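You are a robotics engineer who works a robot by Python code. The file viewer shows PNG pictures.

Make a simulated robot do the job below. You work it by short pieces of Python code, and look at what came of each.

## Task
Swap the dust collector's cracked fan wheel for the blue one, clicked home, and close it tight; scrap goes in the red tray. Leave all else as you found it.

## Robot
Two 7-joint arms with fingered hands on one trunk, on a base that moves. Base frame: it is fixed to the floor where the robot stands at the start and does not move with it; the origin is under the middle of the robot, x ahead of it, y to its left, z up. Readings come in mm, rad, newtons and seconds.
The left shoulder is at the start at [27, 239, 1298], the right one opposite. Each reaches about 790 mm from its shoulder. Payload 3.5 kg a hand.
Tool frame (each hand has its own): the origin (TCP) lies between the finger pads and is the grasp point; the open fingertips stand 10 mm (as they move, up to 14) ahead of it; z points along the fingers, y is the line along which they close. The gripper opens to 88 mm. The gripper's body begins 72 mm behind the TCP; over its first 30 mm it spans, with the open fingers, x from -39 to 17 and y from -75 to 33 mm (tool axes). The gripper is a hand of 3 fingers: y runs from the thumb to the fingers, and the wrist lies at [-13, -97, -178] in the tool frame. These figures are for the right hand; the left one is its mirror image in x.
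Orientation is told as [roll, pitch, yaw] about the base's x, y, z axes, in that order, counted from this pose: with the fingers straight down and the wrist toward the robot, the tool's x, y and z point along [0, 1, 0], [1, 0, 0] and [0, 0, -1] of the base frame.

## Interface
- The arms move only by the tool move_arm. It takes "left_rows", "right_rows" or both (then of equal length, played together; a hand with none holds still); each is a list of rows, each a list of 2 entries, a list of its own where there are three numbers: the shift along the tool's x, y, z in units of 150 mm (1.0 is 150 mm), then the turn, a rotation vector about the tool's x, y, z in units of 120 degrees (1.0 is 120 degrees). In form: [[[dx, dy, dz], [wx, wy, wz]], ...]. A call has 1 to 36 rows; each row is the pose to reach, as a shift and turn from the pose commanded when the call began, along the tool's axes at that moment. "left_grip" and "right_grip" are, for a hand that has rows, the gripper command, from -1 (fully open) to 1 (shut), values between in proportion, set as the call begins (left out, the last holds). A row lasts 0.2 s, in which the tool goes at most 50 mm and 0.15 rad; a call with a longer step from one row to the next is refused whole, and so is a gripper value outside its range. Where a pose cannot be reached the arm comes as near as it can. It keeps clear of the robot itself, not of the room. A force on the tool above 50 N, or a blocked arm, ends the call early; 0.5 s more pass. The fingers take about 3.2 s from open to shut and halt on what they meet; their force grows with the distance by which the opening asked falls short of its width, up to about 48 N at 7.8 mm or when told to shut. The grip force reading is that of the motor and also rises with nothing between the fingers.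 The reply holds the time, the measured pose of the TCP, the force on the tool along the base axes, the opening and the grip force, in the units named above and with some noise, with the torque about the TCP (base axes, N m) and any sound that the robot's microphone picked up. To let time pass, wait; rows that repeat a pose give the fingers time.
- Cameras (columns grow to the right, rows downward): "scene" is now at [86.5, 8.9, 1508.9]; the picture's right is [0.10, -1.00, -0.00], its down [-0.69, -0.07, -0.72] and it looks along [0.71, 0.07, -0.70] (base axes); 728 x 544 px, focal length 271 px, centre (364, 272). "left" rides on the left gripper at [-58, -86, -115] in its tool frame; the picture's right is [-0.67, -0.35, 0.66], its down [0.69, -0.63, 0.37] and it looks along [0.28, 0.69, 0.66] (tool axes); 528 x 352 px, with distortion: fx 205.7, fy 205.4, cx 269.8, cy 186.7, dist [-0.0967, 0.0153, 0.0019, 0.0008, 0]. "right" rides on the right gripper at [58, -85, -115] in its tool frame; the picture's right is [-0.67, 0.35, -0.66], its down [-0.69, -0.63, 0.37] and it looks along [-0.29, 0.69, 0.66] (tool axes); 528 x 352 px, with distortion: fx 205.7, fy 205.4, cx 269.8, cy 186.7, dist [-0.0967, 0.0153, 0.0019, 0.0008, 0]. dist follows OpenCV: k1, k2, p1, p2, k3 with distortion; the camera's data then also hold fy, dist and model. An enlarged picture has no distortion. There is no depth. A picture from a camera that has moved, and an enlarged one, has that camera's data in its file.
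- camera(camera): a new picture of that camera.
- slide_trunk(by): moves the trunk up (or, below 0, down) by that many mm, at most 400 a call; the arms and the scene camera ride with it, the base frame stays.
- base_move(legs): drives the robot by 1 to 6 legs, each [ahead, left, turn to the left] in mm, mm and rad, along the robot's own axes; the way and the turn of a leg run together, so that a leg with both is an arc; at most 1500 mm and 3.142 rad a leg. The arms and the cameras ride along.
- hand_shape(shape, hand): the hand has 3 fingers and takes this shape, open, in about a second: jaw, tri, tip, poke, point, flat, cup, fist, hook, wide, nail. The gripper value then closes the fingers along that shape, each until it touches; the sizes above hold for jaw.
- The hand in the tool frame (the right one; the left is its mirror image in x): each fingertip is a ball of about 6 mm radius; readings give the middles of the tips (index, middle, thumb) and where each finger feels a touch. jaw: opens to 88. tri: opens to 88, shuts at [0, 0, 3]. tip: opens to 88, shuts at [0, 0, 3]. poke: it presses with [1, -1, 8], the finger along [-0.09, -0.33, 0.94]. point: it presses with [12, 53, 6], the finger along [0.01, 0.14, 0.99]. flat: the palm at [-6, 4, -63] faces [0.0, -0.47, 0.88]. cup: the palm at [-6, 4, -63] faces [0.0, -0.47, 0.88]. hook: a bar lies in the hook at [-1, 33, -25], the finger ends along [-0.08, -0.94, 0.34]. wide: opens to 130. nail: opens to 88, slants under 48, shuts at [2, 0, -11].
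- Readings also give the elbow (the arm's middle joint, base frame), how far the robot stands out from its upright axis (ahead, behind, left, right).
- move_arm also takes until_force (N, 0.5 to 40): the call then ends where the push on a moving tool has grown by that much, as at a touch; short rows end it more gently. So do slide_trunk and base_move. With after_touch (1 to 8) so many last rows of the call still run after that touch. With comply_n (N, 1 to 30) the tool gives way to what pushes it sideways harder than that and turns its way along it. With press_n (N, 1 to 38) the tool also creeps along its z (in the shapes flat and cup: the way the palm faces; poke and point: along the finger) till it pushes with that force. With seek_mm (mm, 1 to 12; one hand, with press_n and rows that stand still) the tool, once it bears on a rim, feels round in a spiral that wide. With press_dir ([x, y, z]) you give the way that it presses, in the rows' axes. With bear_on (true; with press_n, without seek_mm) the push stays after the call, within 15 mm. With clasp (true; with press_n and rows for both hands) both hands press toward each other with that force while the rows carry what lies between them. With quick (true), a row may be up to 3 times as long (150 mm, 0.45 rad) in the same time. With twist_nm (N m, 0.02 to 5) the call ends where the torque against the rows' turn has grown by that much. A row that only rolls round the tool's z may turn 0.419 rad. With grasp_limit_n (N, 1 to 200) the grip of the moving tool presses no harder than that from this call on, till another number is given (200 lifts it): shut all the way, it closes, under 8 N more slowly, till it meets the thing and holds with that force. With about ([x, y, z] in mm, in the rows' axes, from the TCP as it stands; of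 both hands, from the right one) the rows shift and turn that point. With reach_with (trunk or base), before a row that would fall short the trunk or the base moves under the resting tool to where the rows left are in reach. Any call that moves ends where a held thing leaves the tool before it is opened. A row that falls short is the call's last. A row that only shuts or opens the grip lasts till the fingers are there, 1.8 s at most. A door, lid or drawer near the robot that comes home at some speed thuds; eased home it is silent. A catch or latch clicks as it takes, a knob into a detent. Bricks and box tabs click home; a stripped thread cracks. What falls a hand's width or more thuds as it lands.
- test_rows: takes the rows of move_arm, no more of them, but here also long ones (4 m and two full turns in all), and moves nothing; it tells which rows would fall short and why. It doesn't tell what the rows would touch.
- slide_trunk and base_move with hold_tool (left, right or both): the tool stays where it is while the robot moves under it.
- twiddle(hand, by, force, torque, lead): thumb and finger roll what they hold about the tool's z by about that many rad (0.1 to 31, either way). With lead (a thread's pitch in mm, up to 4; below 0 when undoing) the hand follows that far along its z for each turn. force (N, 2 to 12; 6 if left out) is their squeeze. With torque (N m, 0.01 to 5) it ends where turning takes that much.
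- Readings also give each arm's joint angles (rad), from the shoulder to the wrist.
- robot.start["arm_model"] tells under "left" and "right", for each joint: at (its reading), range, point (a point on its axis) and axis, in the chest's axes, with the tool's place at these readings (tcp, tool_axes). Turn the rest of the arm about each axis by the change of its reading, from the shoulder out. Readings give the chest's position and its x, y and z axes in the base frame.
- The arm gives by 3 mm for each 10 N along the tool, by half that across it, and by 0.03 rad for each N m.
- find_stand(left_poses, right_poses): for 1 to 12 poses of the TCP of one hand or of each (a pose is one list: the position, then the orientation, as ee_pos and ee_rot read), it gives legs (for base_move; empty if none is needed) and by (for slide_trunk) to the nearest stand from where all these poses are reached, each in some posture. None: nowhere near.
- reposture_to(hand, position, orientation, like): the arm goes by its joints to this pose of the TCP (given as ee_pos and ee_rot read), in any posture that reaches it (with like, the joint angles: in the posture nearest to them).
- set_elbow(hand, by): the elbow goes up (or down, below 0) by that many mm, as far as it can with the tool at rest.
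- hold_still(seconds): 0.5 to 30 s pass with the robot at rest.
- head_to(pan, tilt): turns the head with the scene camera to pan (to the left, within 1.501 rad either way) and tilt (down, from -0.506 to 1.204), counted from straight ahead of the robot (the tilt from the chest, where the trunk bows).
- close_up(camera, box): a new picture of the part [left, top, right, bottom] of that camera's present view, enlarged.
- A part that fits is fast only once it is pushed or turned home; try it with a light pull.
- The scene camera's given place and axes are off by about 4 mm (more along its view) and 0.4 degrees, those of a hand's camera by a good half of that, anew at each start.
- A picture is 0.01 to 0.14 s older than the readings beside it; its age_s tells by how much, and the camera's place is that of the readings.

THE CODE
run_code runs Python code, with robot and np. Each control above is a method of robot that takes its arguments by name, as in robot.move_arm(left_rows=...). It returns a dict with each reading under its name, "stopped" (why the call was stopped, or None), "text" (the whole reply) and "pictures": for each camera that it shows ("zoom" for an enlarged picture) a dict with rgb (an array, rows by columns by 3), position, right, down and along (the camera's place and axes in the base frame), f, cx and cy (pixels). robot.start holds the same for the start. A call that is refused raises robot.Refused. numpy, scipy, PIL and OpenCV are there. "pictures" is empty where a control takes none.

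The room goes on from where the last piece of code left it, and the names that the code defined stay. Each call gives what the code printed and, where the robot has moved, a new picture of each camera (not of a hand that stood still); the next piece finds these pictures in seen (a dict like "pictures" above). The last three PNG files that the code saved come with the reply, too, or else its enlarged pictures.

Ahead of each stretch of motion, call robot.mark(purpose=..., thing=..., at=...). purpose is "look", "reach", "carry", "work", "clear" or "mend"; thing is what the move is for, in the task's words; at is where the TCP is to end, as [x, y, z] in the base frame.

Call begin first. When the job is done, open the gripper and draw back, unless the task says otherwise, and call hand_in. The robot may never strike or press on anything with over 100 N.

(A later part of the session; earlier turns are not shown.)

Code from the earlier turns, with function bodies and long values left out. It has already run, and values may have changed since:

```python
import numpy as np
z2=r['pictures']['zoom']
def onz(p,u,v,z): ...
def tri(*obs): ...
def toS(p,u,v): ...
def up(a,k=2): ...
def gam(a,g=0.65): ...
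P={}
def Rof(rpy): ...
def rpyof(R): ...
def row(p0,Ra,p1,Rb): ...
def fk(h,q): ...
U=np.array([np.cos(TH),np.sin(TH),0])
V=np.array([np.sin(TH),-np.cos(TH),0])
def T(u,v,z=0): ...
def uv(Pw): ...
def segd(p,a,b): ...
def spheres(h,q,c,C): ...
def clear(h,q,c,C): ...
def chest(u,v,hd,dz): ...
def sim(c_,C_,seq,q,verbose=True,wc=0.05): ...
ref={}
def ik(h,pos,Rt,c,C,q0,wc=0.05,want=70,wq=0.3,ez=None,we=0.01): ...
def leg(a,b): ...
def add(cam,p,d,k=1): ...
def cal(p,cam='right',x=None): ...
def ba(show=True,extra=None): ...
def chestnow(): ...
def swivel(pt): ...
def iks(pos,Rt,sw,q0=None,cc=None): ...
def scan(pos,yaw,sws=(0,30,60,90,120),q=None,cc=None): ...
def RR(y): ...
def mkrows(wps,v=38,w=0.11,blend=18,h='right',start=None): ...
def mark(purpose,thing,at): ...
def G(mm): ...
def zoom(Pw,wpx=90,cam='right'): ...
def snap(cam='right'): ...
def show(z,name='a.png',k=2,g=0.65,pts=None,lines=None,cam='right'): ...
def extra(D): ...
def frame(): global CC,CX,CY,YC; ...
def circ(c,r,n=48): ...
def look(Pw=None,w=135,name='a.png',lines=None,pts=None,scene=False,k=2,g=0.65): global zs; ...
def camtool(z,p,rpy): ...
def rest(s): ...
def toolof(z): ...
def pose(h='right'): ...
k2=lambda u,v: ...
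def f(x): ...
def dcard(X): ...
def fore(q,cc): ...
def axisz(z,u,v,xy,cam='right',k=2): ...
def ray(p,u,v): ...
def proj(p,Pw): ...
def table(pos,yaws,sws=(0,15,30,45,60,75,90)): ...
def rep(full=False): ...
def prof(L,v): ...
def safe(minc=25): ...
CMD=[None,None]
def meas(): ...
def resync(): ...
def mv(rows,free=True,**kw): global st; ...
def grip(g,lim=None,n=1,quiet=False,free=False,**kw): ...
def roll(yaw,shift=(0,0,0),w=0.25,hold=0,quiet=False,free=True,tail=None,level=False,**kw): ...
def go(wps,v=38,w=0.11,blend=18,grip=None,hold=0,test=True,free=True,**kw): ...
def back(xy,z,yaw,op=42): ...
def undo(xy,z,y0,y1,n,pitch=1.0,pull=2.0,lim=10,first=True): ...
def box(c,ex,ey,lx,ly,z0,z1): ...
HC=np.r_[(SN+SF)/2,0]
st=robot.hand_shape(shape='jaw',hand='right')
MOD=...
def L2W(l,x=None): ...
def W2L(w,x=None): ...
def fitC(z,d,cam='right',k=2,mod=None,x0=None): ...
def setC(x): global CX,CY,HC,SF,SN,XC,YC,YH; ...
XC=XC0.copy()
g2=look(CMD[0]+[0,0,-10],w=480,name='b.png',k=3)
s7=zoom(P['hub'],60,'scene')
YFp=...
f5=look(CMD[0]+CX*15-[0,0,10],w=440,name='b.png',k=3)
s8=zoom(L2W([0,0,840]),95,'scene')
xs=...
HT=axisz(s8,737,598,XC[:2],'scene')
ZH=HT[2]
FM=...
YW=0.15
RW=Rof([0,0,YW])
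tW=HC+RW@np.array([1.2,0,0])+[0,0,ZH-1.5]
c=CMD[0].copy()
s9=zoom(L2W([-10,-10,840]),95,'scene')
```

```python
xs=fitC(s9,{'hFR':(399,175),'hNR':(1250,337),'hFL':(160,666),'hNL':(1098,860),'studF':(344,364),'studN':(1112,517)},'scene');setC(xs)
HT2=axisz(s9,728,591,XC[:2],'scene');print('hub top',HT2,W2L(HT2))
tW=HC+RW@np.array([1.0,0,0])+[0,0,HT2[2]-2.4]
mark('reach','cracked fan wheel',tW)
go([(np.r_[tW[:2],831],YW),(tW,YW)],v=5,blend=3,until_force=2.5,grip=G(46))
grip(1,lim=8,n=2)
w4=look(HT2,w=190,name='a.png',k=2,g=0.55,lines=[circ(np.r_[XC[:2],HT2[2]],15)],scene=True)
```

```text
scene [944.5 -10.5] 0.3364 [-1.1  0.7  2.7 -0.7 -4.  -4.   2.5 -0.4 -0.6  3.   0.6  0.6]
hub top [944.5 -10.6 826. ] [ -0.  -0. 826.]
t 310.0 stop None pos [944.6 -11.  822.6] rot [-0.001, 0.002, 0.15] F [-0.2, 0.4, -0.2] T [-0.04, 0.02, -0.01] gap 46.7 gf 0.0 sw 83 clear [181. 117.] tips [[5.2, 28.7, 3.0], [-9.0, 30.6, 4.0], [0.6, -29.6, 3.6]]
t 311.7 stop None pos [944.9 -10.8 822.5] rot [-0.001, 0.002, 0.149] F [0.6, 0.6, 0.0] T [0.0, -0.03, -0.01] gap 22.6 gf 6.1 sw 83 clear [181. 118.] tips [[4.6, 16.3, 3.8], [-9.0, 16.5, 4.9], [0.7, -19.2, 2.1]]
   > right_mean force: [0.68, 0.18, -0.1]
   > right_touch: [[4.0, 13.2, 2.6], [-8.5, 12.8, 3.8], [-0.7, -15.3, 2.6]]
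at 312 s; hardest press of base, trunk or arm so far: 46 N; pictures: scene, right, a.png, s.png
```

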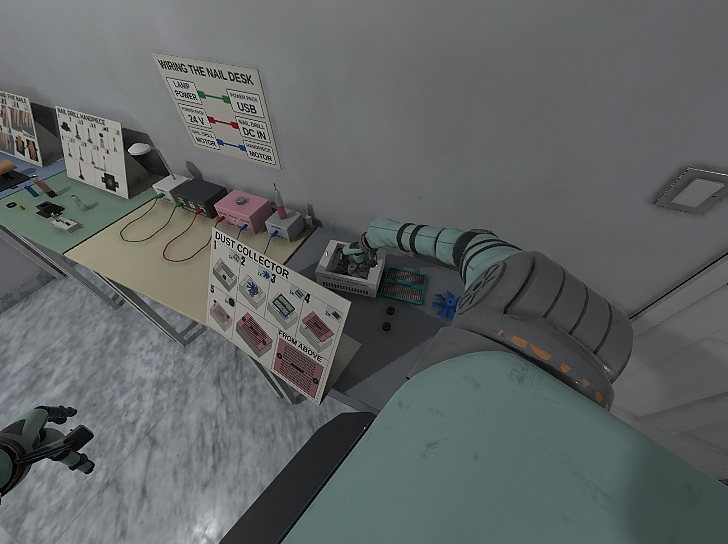

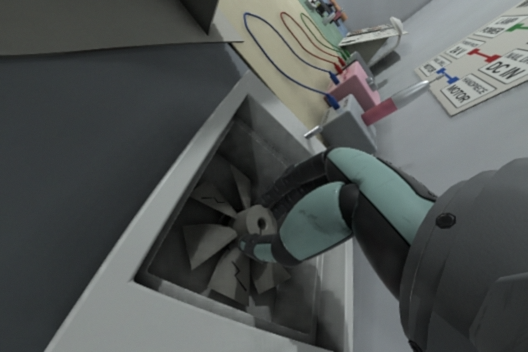

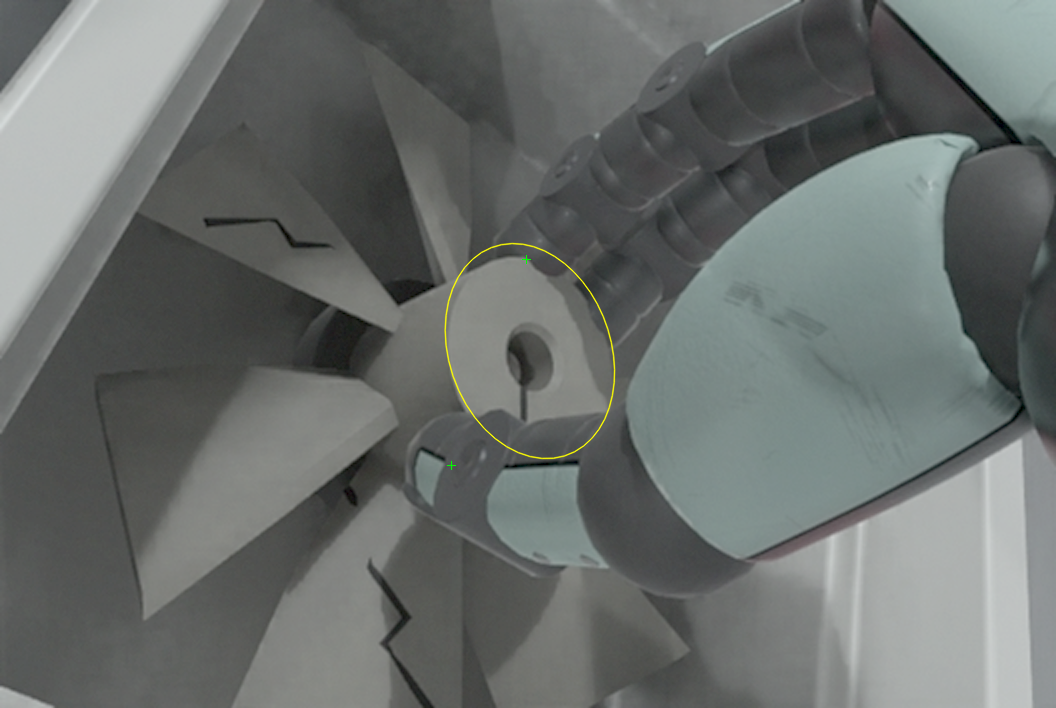

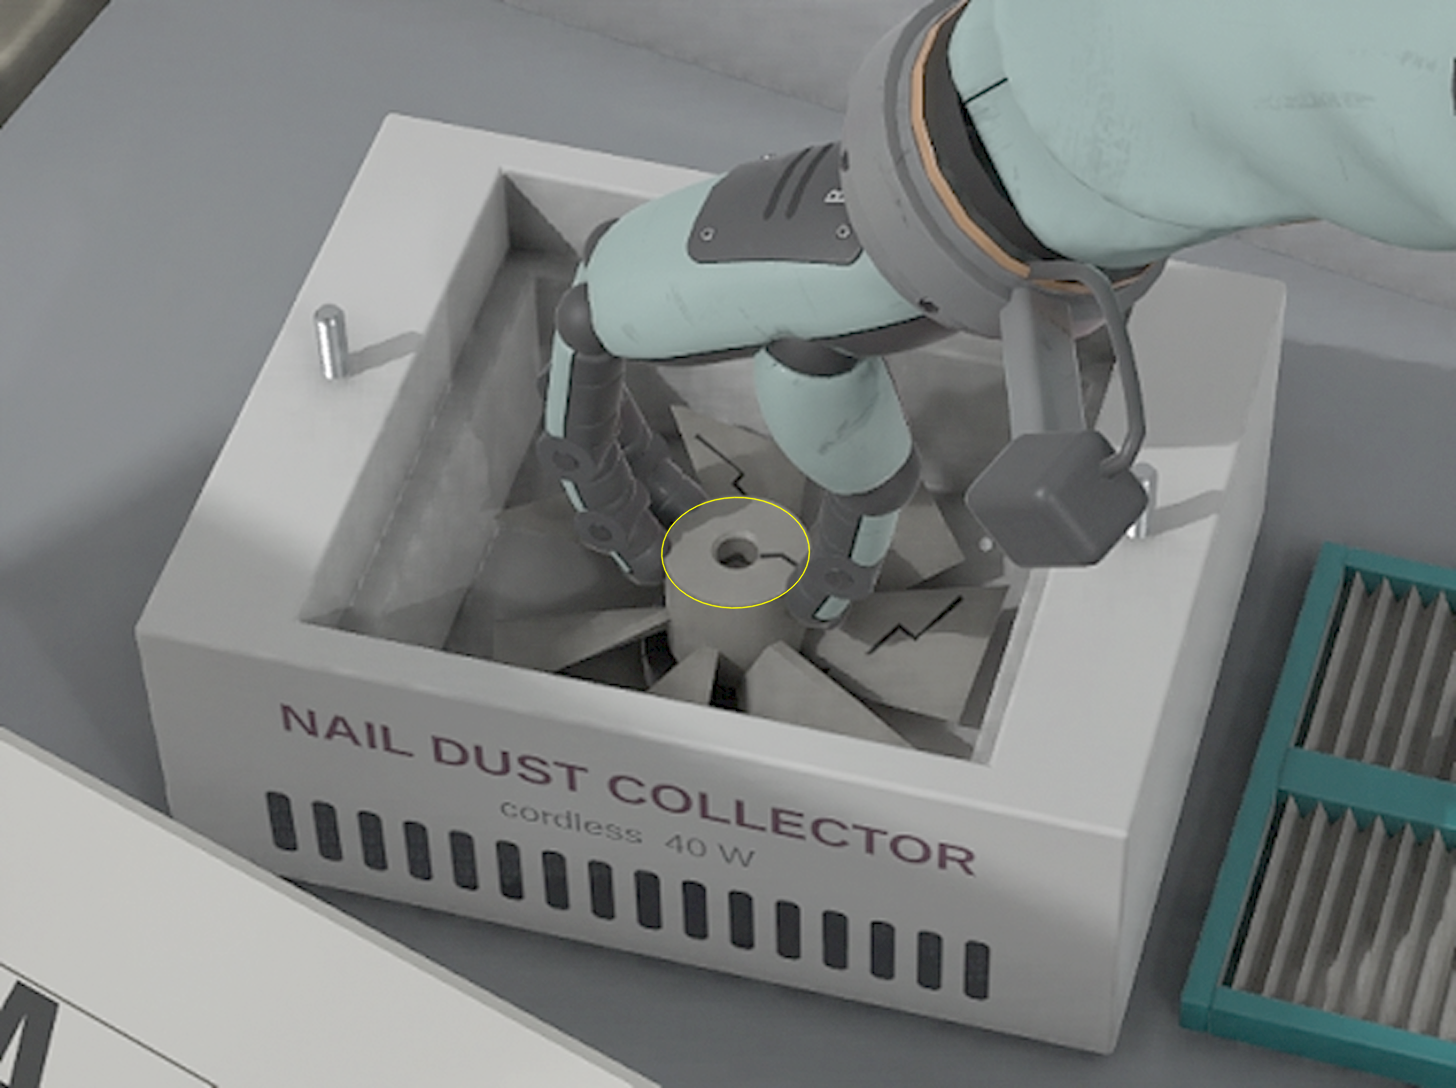

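```python
WH_CMD=(CMD[0].copy(),CMD[1].copy());WH_MEAS=meas()
tc=cal(ref['tray'],'scene')
for z_ in (808,812): print([uv(onz(tc,u,v,z_)) for u,v in ((130,445),(526,420),(513,106))])
print([uv(onz(tc,u,v,782.5)) for u,v in ((170,484),(500,464))])
mark('work','cracked fan wheel',CMD[0]+[0,0,85])
go([(CMD[0]+[0,0,22],None)],v=3,until_force=6);safe()
w5=look(CMD[0]-[0,0,8],w=220,name='a.png',k=2,g=0.55)
if st['right_finger_gap']>19:
    go([(np.r_[CMD[0][:2],908],None)],v=14);safe()
w6=look(CMD[0]-[0,0,20],w=260,name='b.png',k=2,g=0.55,scene=True)
```

```text
[array([100.7,  29.3, 808. ]), array([ 99.9, 180.4, 808. ]), array([249.5, 180.3, 808. ])]
[array([ 98.5,  30.3, 812. ]), array([ 97.7, 180.5, 812. ]), array([246.5, 180.4, 812. ])]
[array([ 96.9,  40.6, 782.5]), array([ 95.8, 169. , 782.5])]
t 314.1 stop None pos [945.4  -9.8 847.1] rot [-0.002, 0.002, 0.149] F [0.8, -0.2, 0.4] T [0.01, 0.01, -0.01] gap 21.7 gf 5.7 sw 85 clear [185. 118.] tips [[4.6, 16.3, 3.8], [-9.0, 16.5, 4.9], [0.1, -19.5, 2.8]]
   > right_touch: [[3.4, 11.9, 2.6], [-8.1, 11.6, 3.6], [-0.9, -15.2, 3.8]]
t 315.7 stop None pos [945.3  -8.8 907.9] rot [-0.002, -0.0, 0.15] F [-0.2, 1.2, 0.6] T [-0.03, 0.03, -0.03] gap 21.7 gf 5.8 sw 90 clear [169. 117.] tips [[4.6, 16.3, 3.8], [-9.0, 16.5, 4.9], [0.1, -19.5, 2.8]]
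   > right_touch: [[3.6, 12.2, 3.0], [-8.3, 12.4, 3.4], [-1.5, -15.1, 2.5]]
at 316 s; hardest press of base, trunk or arm so far: 46 N; pictures: scene, right, a.png, b.png, s.png
```

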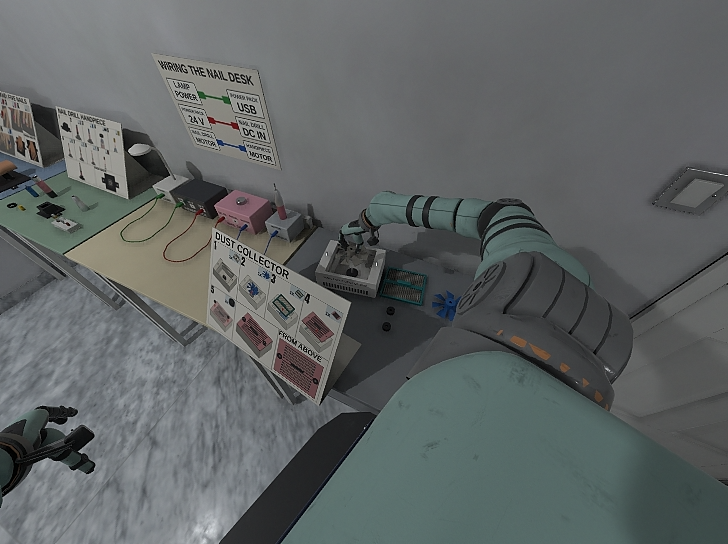

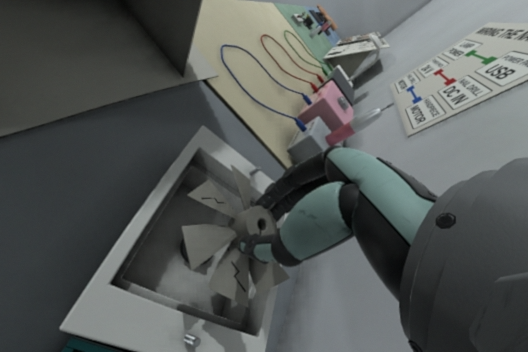

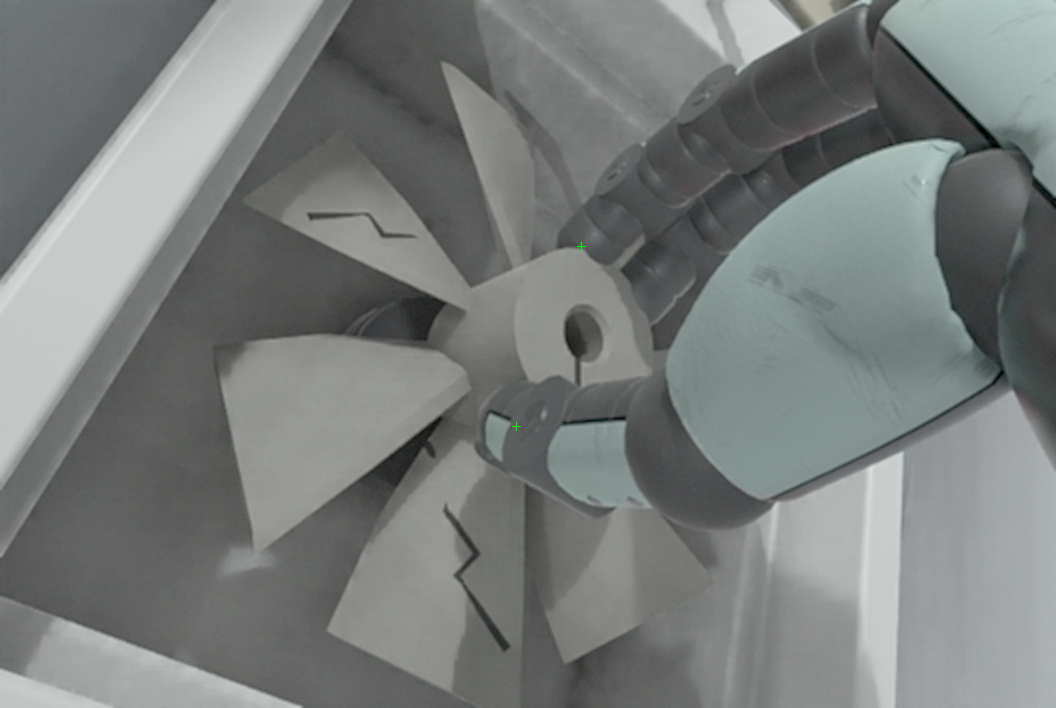

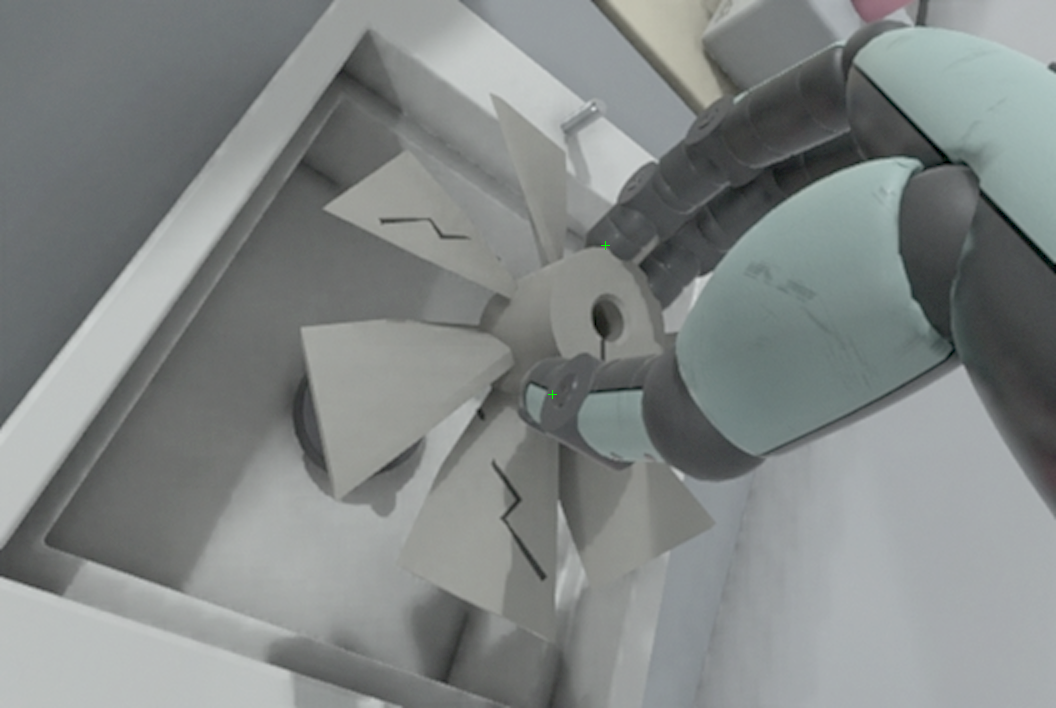

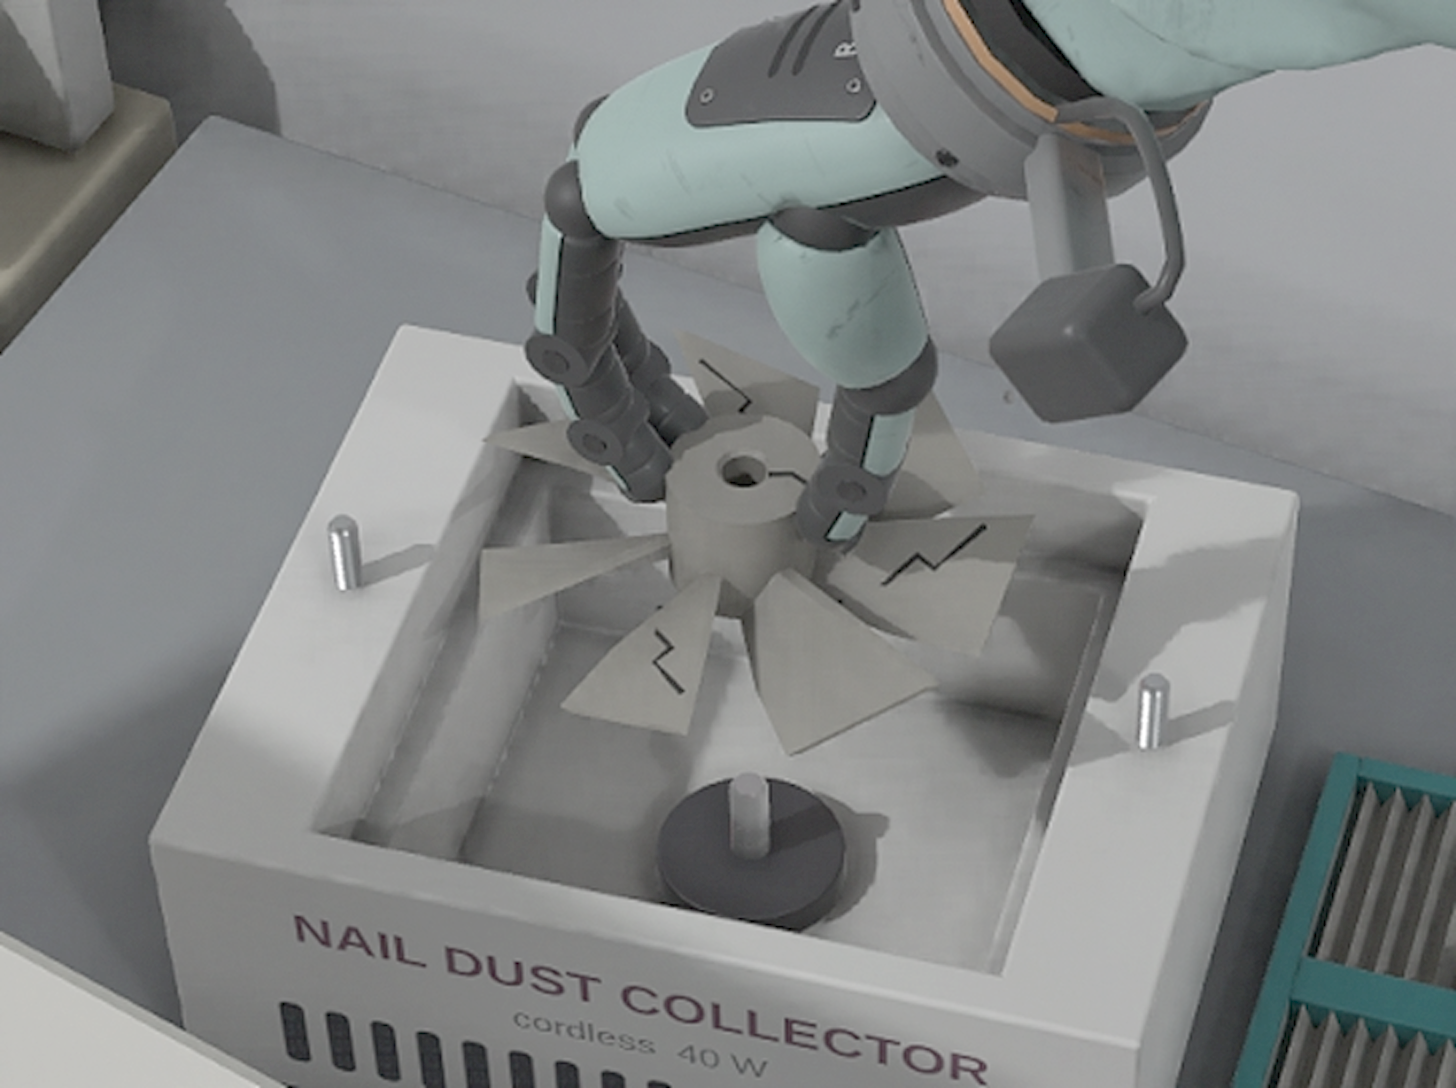

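```python
wS2=zs
PT=T(173,105,806)
mark('carry','cracked fan wheel',PT)
c=CMD[0].copy();YT=-0.1
go([(T(400,320,908),YW),(T(230,160,880),YT+0.03),(PT+[0,0,60],YT),(PT+[0,0,42],YT)],v=34,blend=22);rep(True);safe()
w7=look(PT,w=400,name='b.png',k=3,g=0.6,lines=box(T(173,105),U,V,150,150,809,809)+[circ(np.r_[meas()[0][:2],800],58)])
snap('scene');s10=zoom(L2W([0,0,835]),95,'scene');show(s10,'a.png',cam='scene',g=0.5,pts=[L2W(MOD[k]) for k in ('studN','studF')]+[L2W([0,0,819])])
```

```text
t 320.2 stop None pos [518.5 170.8 849.8] rot [0.002, -0.001, -0.097] F [0.2, 0.3, -0.1] T [0.01, -0.01, 0.0] gap 20.9 gf 5.6 sw 88 clear [195. 384.] tips [[4.9, 15.7, 4.7], [-10.1, 15.6, 3.8], [0.1, -19.5, 2.8]]
   > right_touch: [[3.0, 12.2, 3.3], [-8.2, 12.0, 3.7], [-0.9, -14.8, 3.2]]
t 320.2 stop None pos [518.5 170.8 849.8] rot [0.002, -0.001, -0.097] F [0.2, 0.3, -0.1] T [0.01, -0.01, 0.0] gap 20.9 gf 5.6 sw 88 clear [195. 384.] tips [[4.9, 15.7, 4.7], [-10.1, 15.6, 3.8], [0.1, -19.5, 2.8]]
   q [-1.16, -0.03, 0.4, 2.2, 1.41, -0.95, -0.83] elbow [ -48.7 -134.1 1149. ] uv [173.6 104.3 849.8] chest z 1293.6
   > right_touch: [[3.0, 12.2, 3.3], [-8.2, 12.0, 3.7], [-0.9, -14.8, 3.2]]
at 320 s; hardest press of base, trunk or arm so far: 46 N; pictures: scene, right, b.png, a.png
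```

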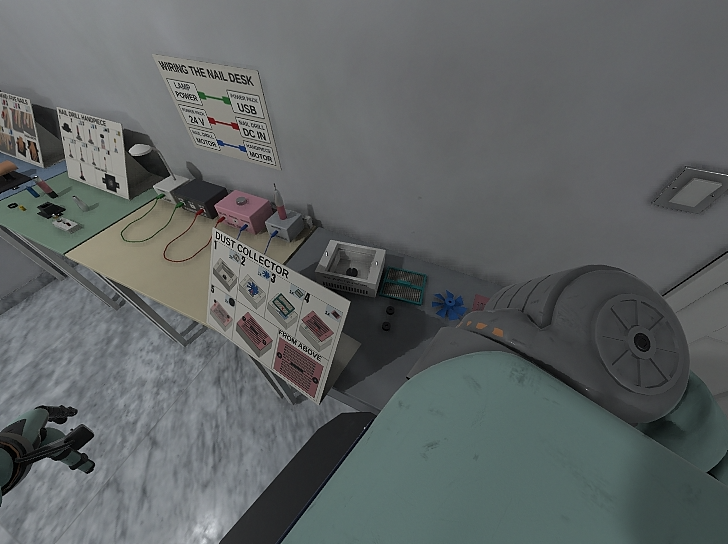

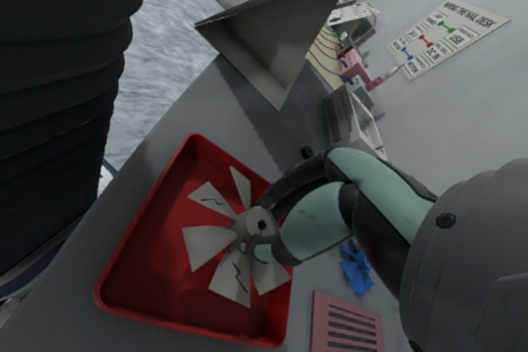

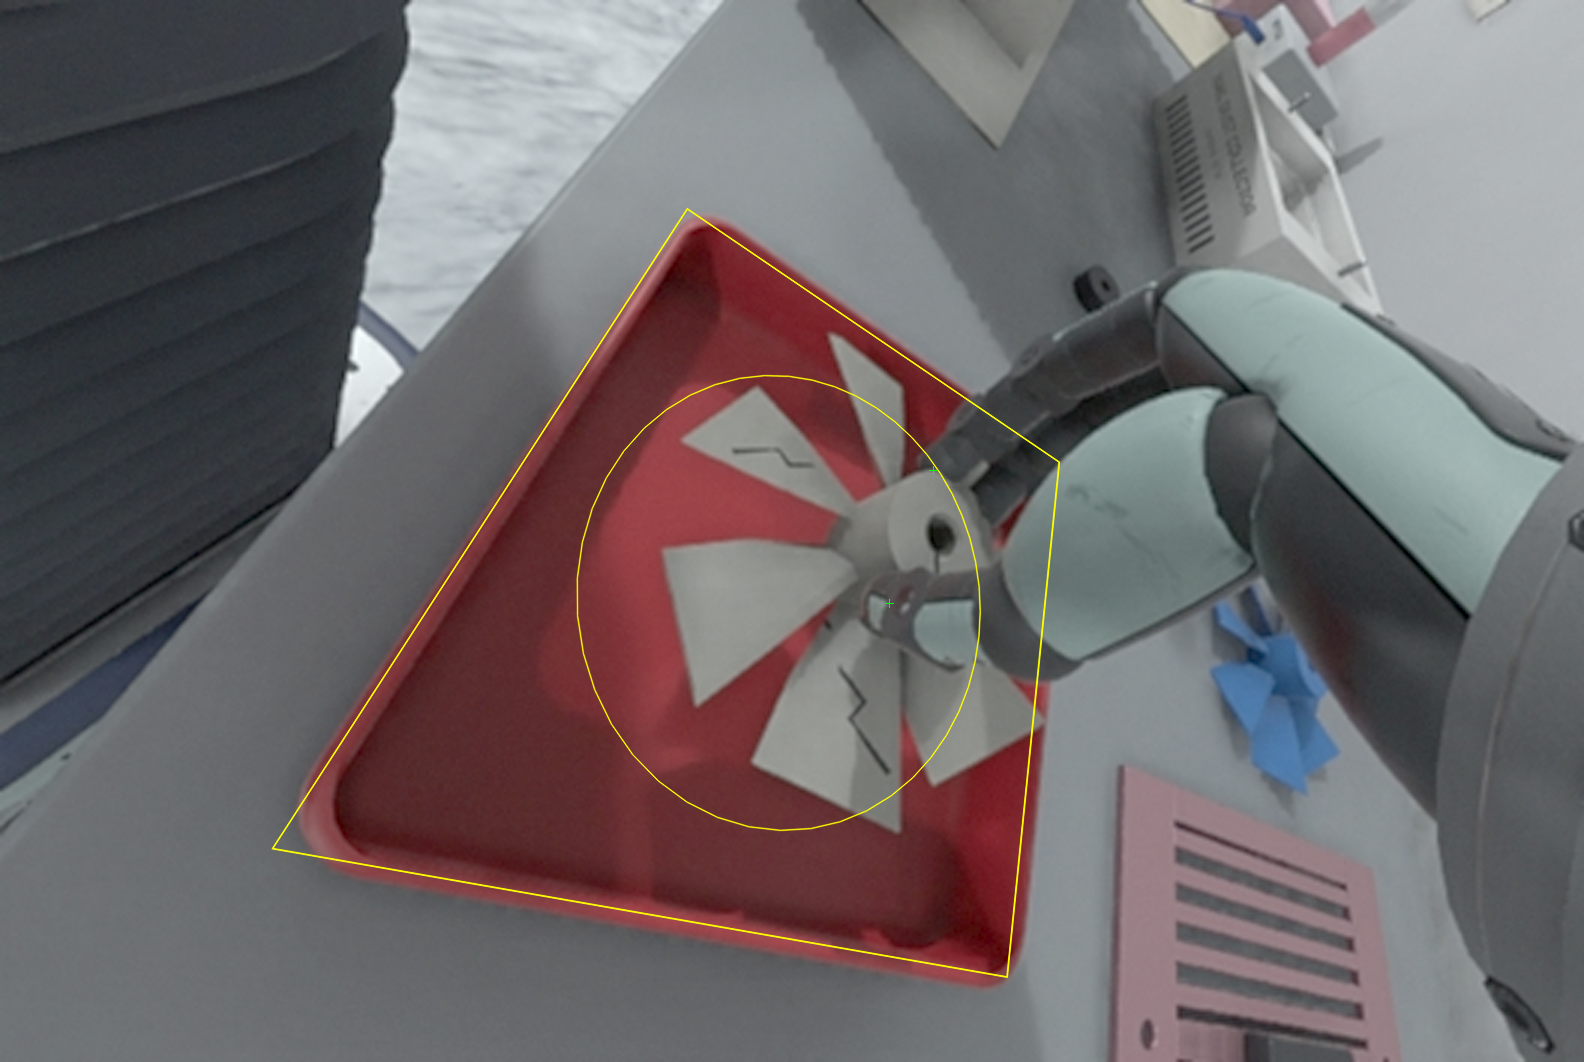

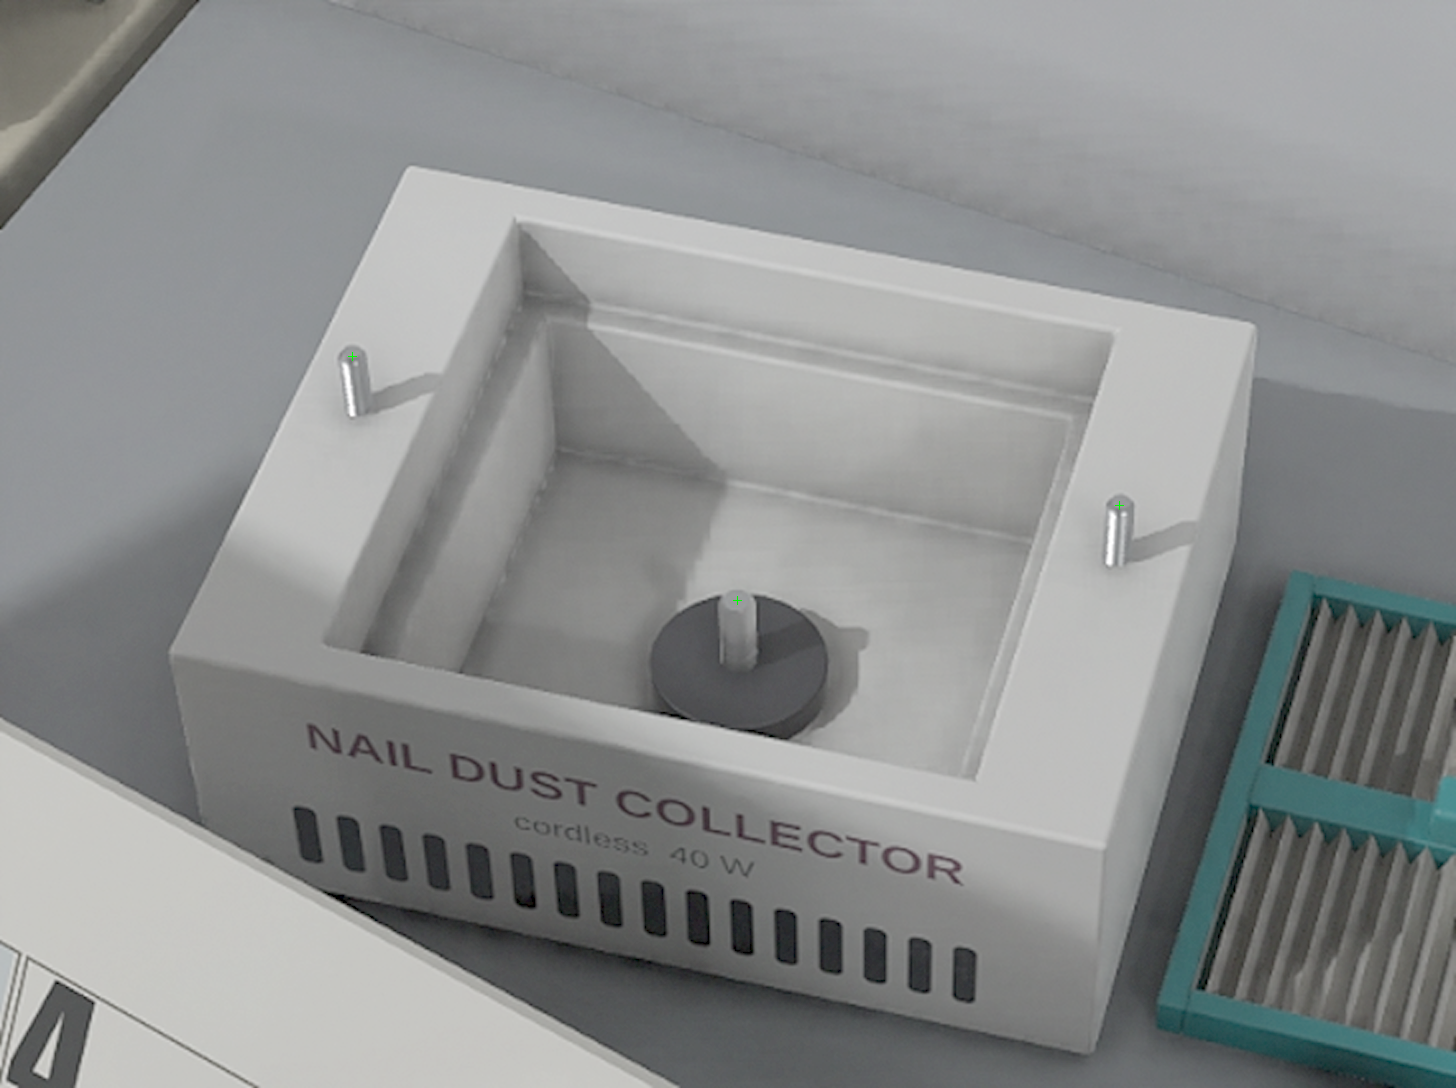

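```python
go([(PT+[0,0,-4],YT)],v=5,until_force=2.5,free=False)
mark('clear','cracked fan wheel',CMD[0]+[0,0,45])
assert CMD[0][2]<811
grip(G(48),free=True)
w8=look(PT,w=400,name='a.png',k=2,g=0.6)
YB=-0.1;RB=Rof([0,0,YB]);HB=P['hub'].copy()
tB=HB+RB@np.array([1.2,0.8,0])+[0,0,-3]
mark('reach','blue fan wheel',tB)
c=CMD[0].copy()
go([(c+[0,0,48],YT),(tB+[0,0,58],YB),(tB+[0,0,26],YB)],v=32,blend=14);rep(True);safe()
b0=look(HB+[0,0,8],w=190,name='b.png',k=2,g=0.55,lines=[circ(HB,15)])
```

```text
t 322.9 stop stopped in row 11 (right hand): the force on the tool changed by as much as was asked; the commanded pose now lies on the row's line, as far along as the tool got pos [518.5 169.9 810.1] rot [0.001, -0.002, -0.096] F [-0.7, 0.6, 0.3] T [-0.05, -0.02, -0.02] gap 21.8 gf 6.4 sw 91 clear [191. 381.] tips [[4.5, 15.5, 3.7], [-8.7, 16.3, 4.1], [-0.7, -19.1, 3.4]]
   > right_touch: [[2.8, 12.0, 3.3], [-8.4, 11.9, 4.2], [-0.8, -15.0, 2.2]]
   > stopped in row 11 (right hand): the force on the tool changed by as much as was asked; the commanded pose now lies on the row's line, as far along as the tool got
t 324.3 stop None pos [518.4 170.  810.1] rot [0.001, -0.002, -0.096] F [-0.6, 0.0, 0.2] T [-0.02, -0.02, -0.01] gap 46.6 gf 0.1 sw 91 clear [192. 381.] tips [[5.9, 29.9, 2.6], [-8.7, 30.2, 4.7], [-0.1, -31.1, 2.2]]
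   > right_mean force: [0.13, 0.13, -0.14]
t 327.9 stop None pos [622.9 -75.2 829.7] rot [0.0, 0.001, -0.108] F [-0.3, 0.2, -1.1] T [0.0, 0.0, -0.01] gap 46.6 gf 0.1 sw 68 clear [275. 125.] tips [[5.9, 29.9, 2.6], [-8.7, 30.2, 4.7], [-0.1, -31.1, 2.2]]
t 327.9 stop None pos [622.9 -75.2 829.7] rot [0.0, 0.001, -0.108] F [-0.3, 0.2, -1.1] T [0.0, 0.0, -0.01] gap 46.6 gf 0.1 sw 68 clear [275. 125.] tips [[5.9, 29.9, 2.6], [-8.7, 30.2, 4.7], [-0.1, -31.1, 2.2]]
   q [-0.58, 0.61, 0.56, 1.5, 1.66, -1.05, -0.68] elbow [   6.5  110.8 1093.5] uv [235.9 364.2 829.7] chest z 1293.9
at 328 s; hardest press of base, trunk or arm so far: 46 N; pictures: scene, right, a.png, b.png
```

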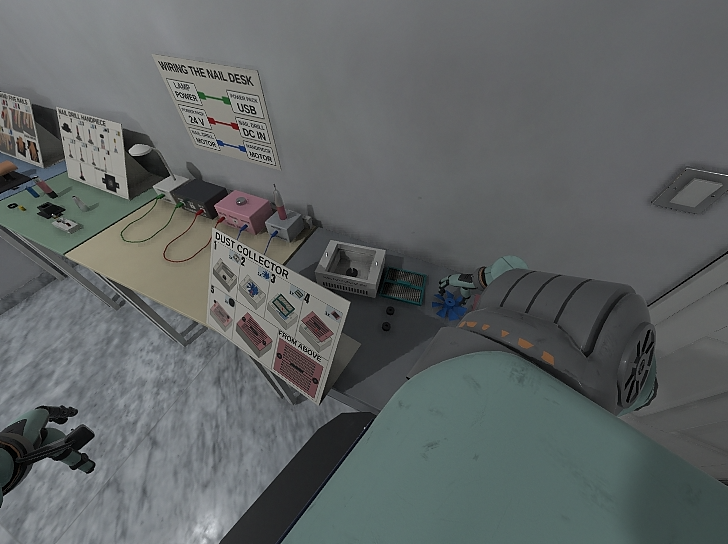

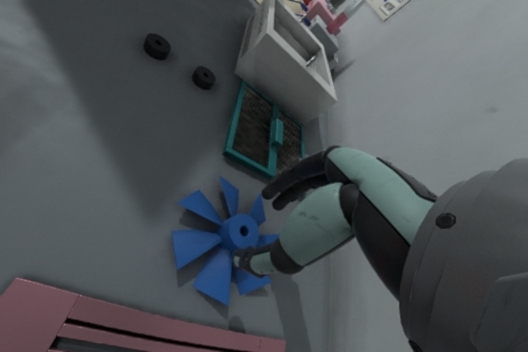

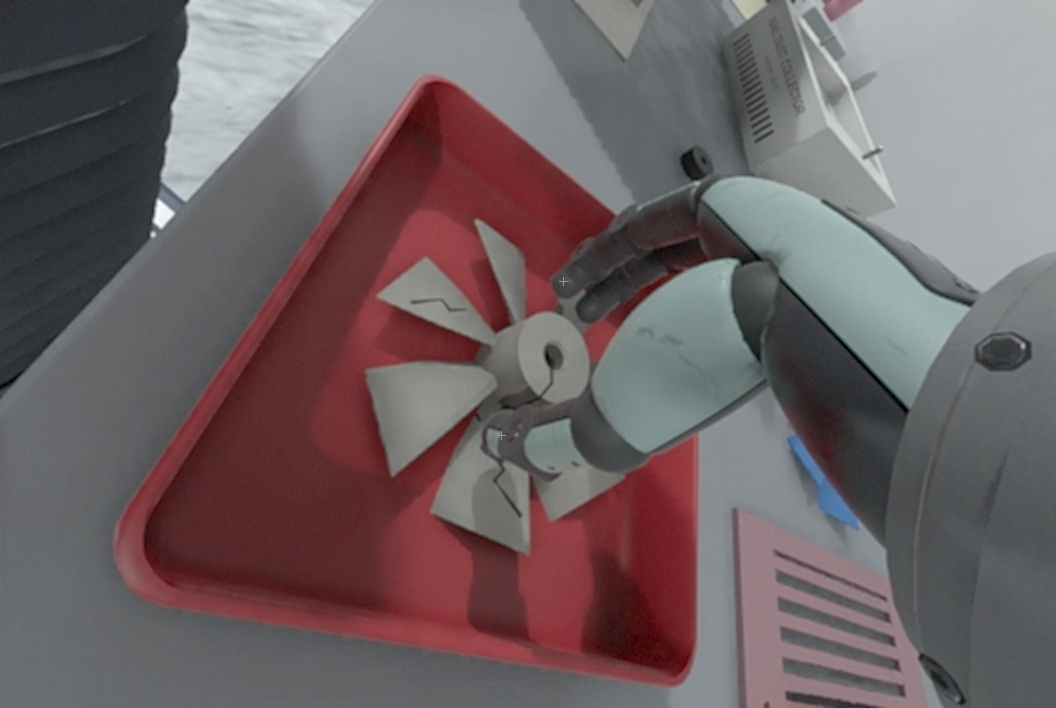

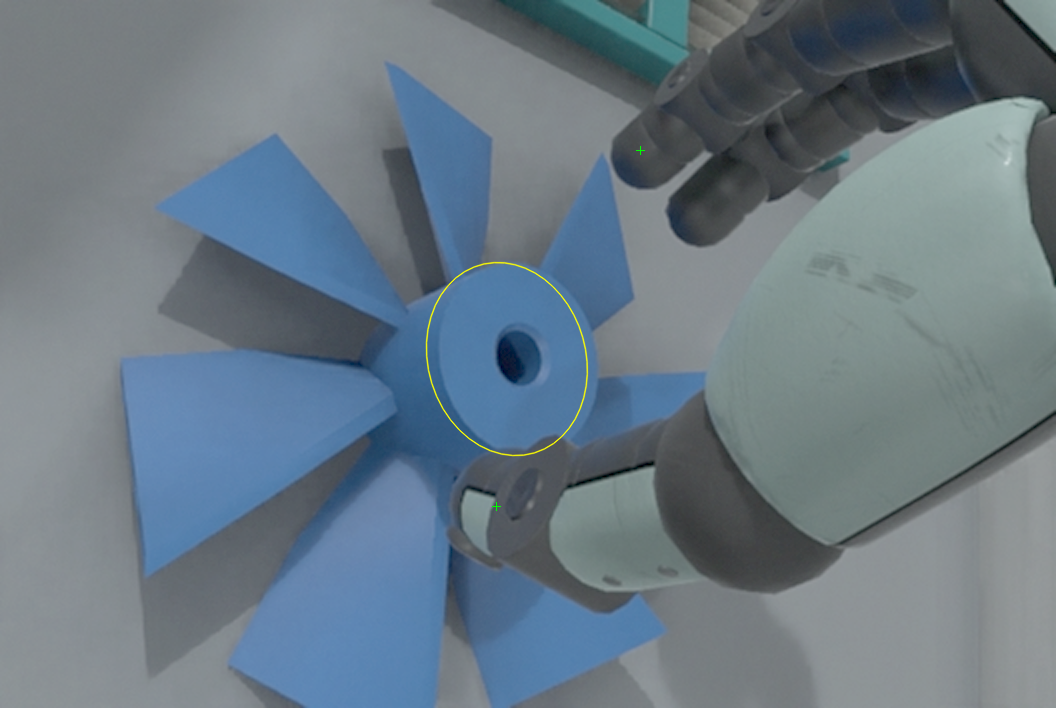

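```python
HB,e=tri((cal(b0),*k2(522,354)),(cal(s7,'scene'),*k2(717,543)),(cal(z2,'scene'),356,229),(cal(g2),(971.5)/3-.5,(428.5)/3-.5));print(HB,e,onz(cal(b0),*k2(522,354),807.5),onz(cal(s7,'scene'),*k2(717,543),807.5))
HB=(onz(cal(b0),*k2(522,354),807.5)*2+onz(cal(s7,'scene'),*k2(717,543),807.5))/3
tB=HB+RB@np.array([1.2,1.0,0])+[0,0,-3]
go([(tB,YB)],v=4,until_force=2)
grip(1,lim=9,n=2)
b1=look(HB,w=190,name='a.png',k=2,g=0.55,lines=[circ(HB,15)],scene=True)
```

```text
[622.8 -77.4 805.4] [0.9488756346785739, 0.6578795889120725, 0.5561992715400141, 1.0660358990201435] [622.5 -77.1 807.5] [622.8 -76.6 807.5]
t 330.2 stop None pos [623.7 -75.  804.4] rot [0.002, -0.0, -0.106] F [-0.4, 0.2, -0.1] T [-0.02, 0.0, 0.0] gap 46.6 gf 0.1 sw 66 clear [271. 123.] tips [[5.9, 29.9, 2.6], [-8.7, 30.2, 4.7], [-0.1, -31.1, 2.2]]
t 332.1 stop None pos [623.4 -74.8 804.7] rot [0.001, 0.0, -0.106] F [-0.3, 0.1, 0.8] T [0.02, -0.02, 0.01] gap 22.6 gf 7.2 sw 66 clear [271. 123.] tips [[5.5, 16.0, 2.3], [-9.1, 17.1, 2.6], [0.0, -18.9, 2.0]]
   > right_mean force: [-0.09, -0.12, 0.2]
   > right_touch: [[4.0, 12.6, 2.8], [-7.4, 12.8, 2.4], [0.0, -14.8, 2.3]]
at 332 s; hardest press of base, trunk or arm so far: 46 N; pictures: scene, right, a.png, s.png
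```

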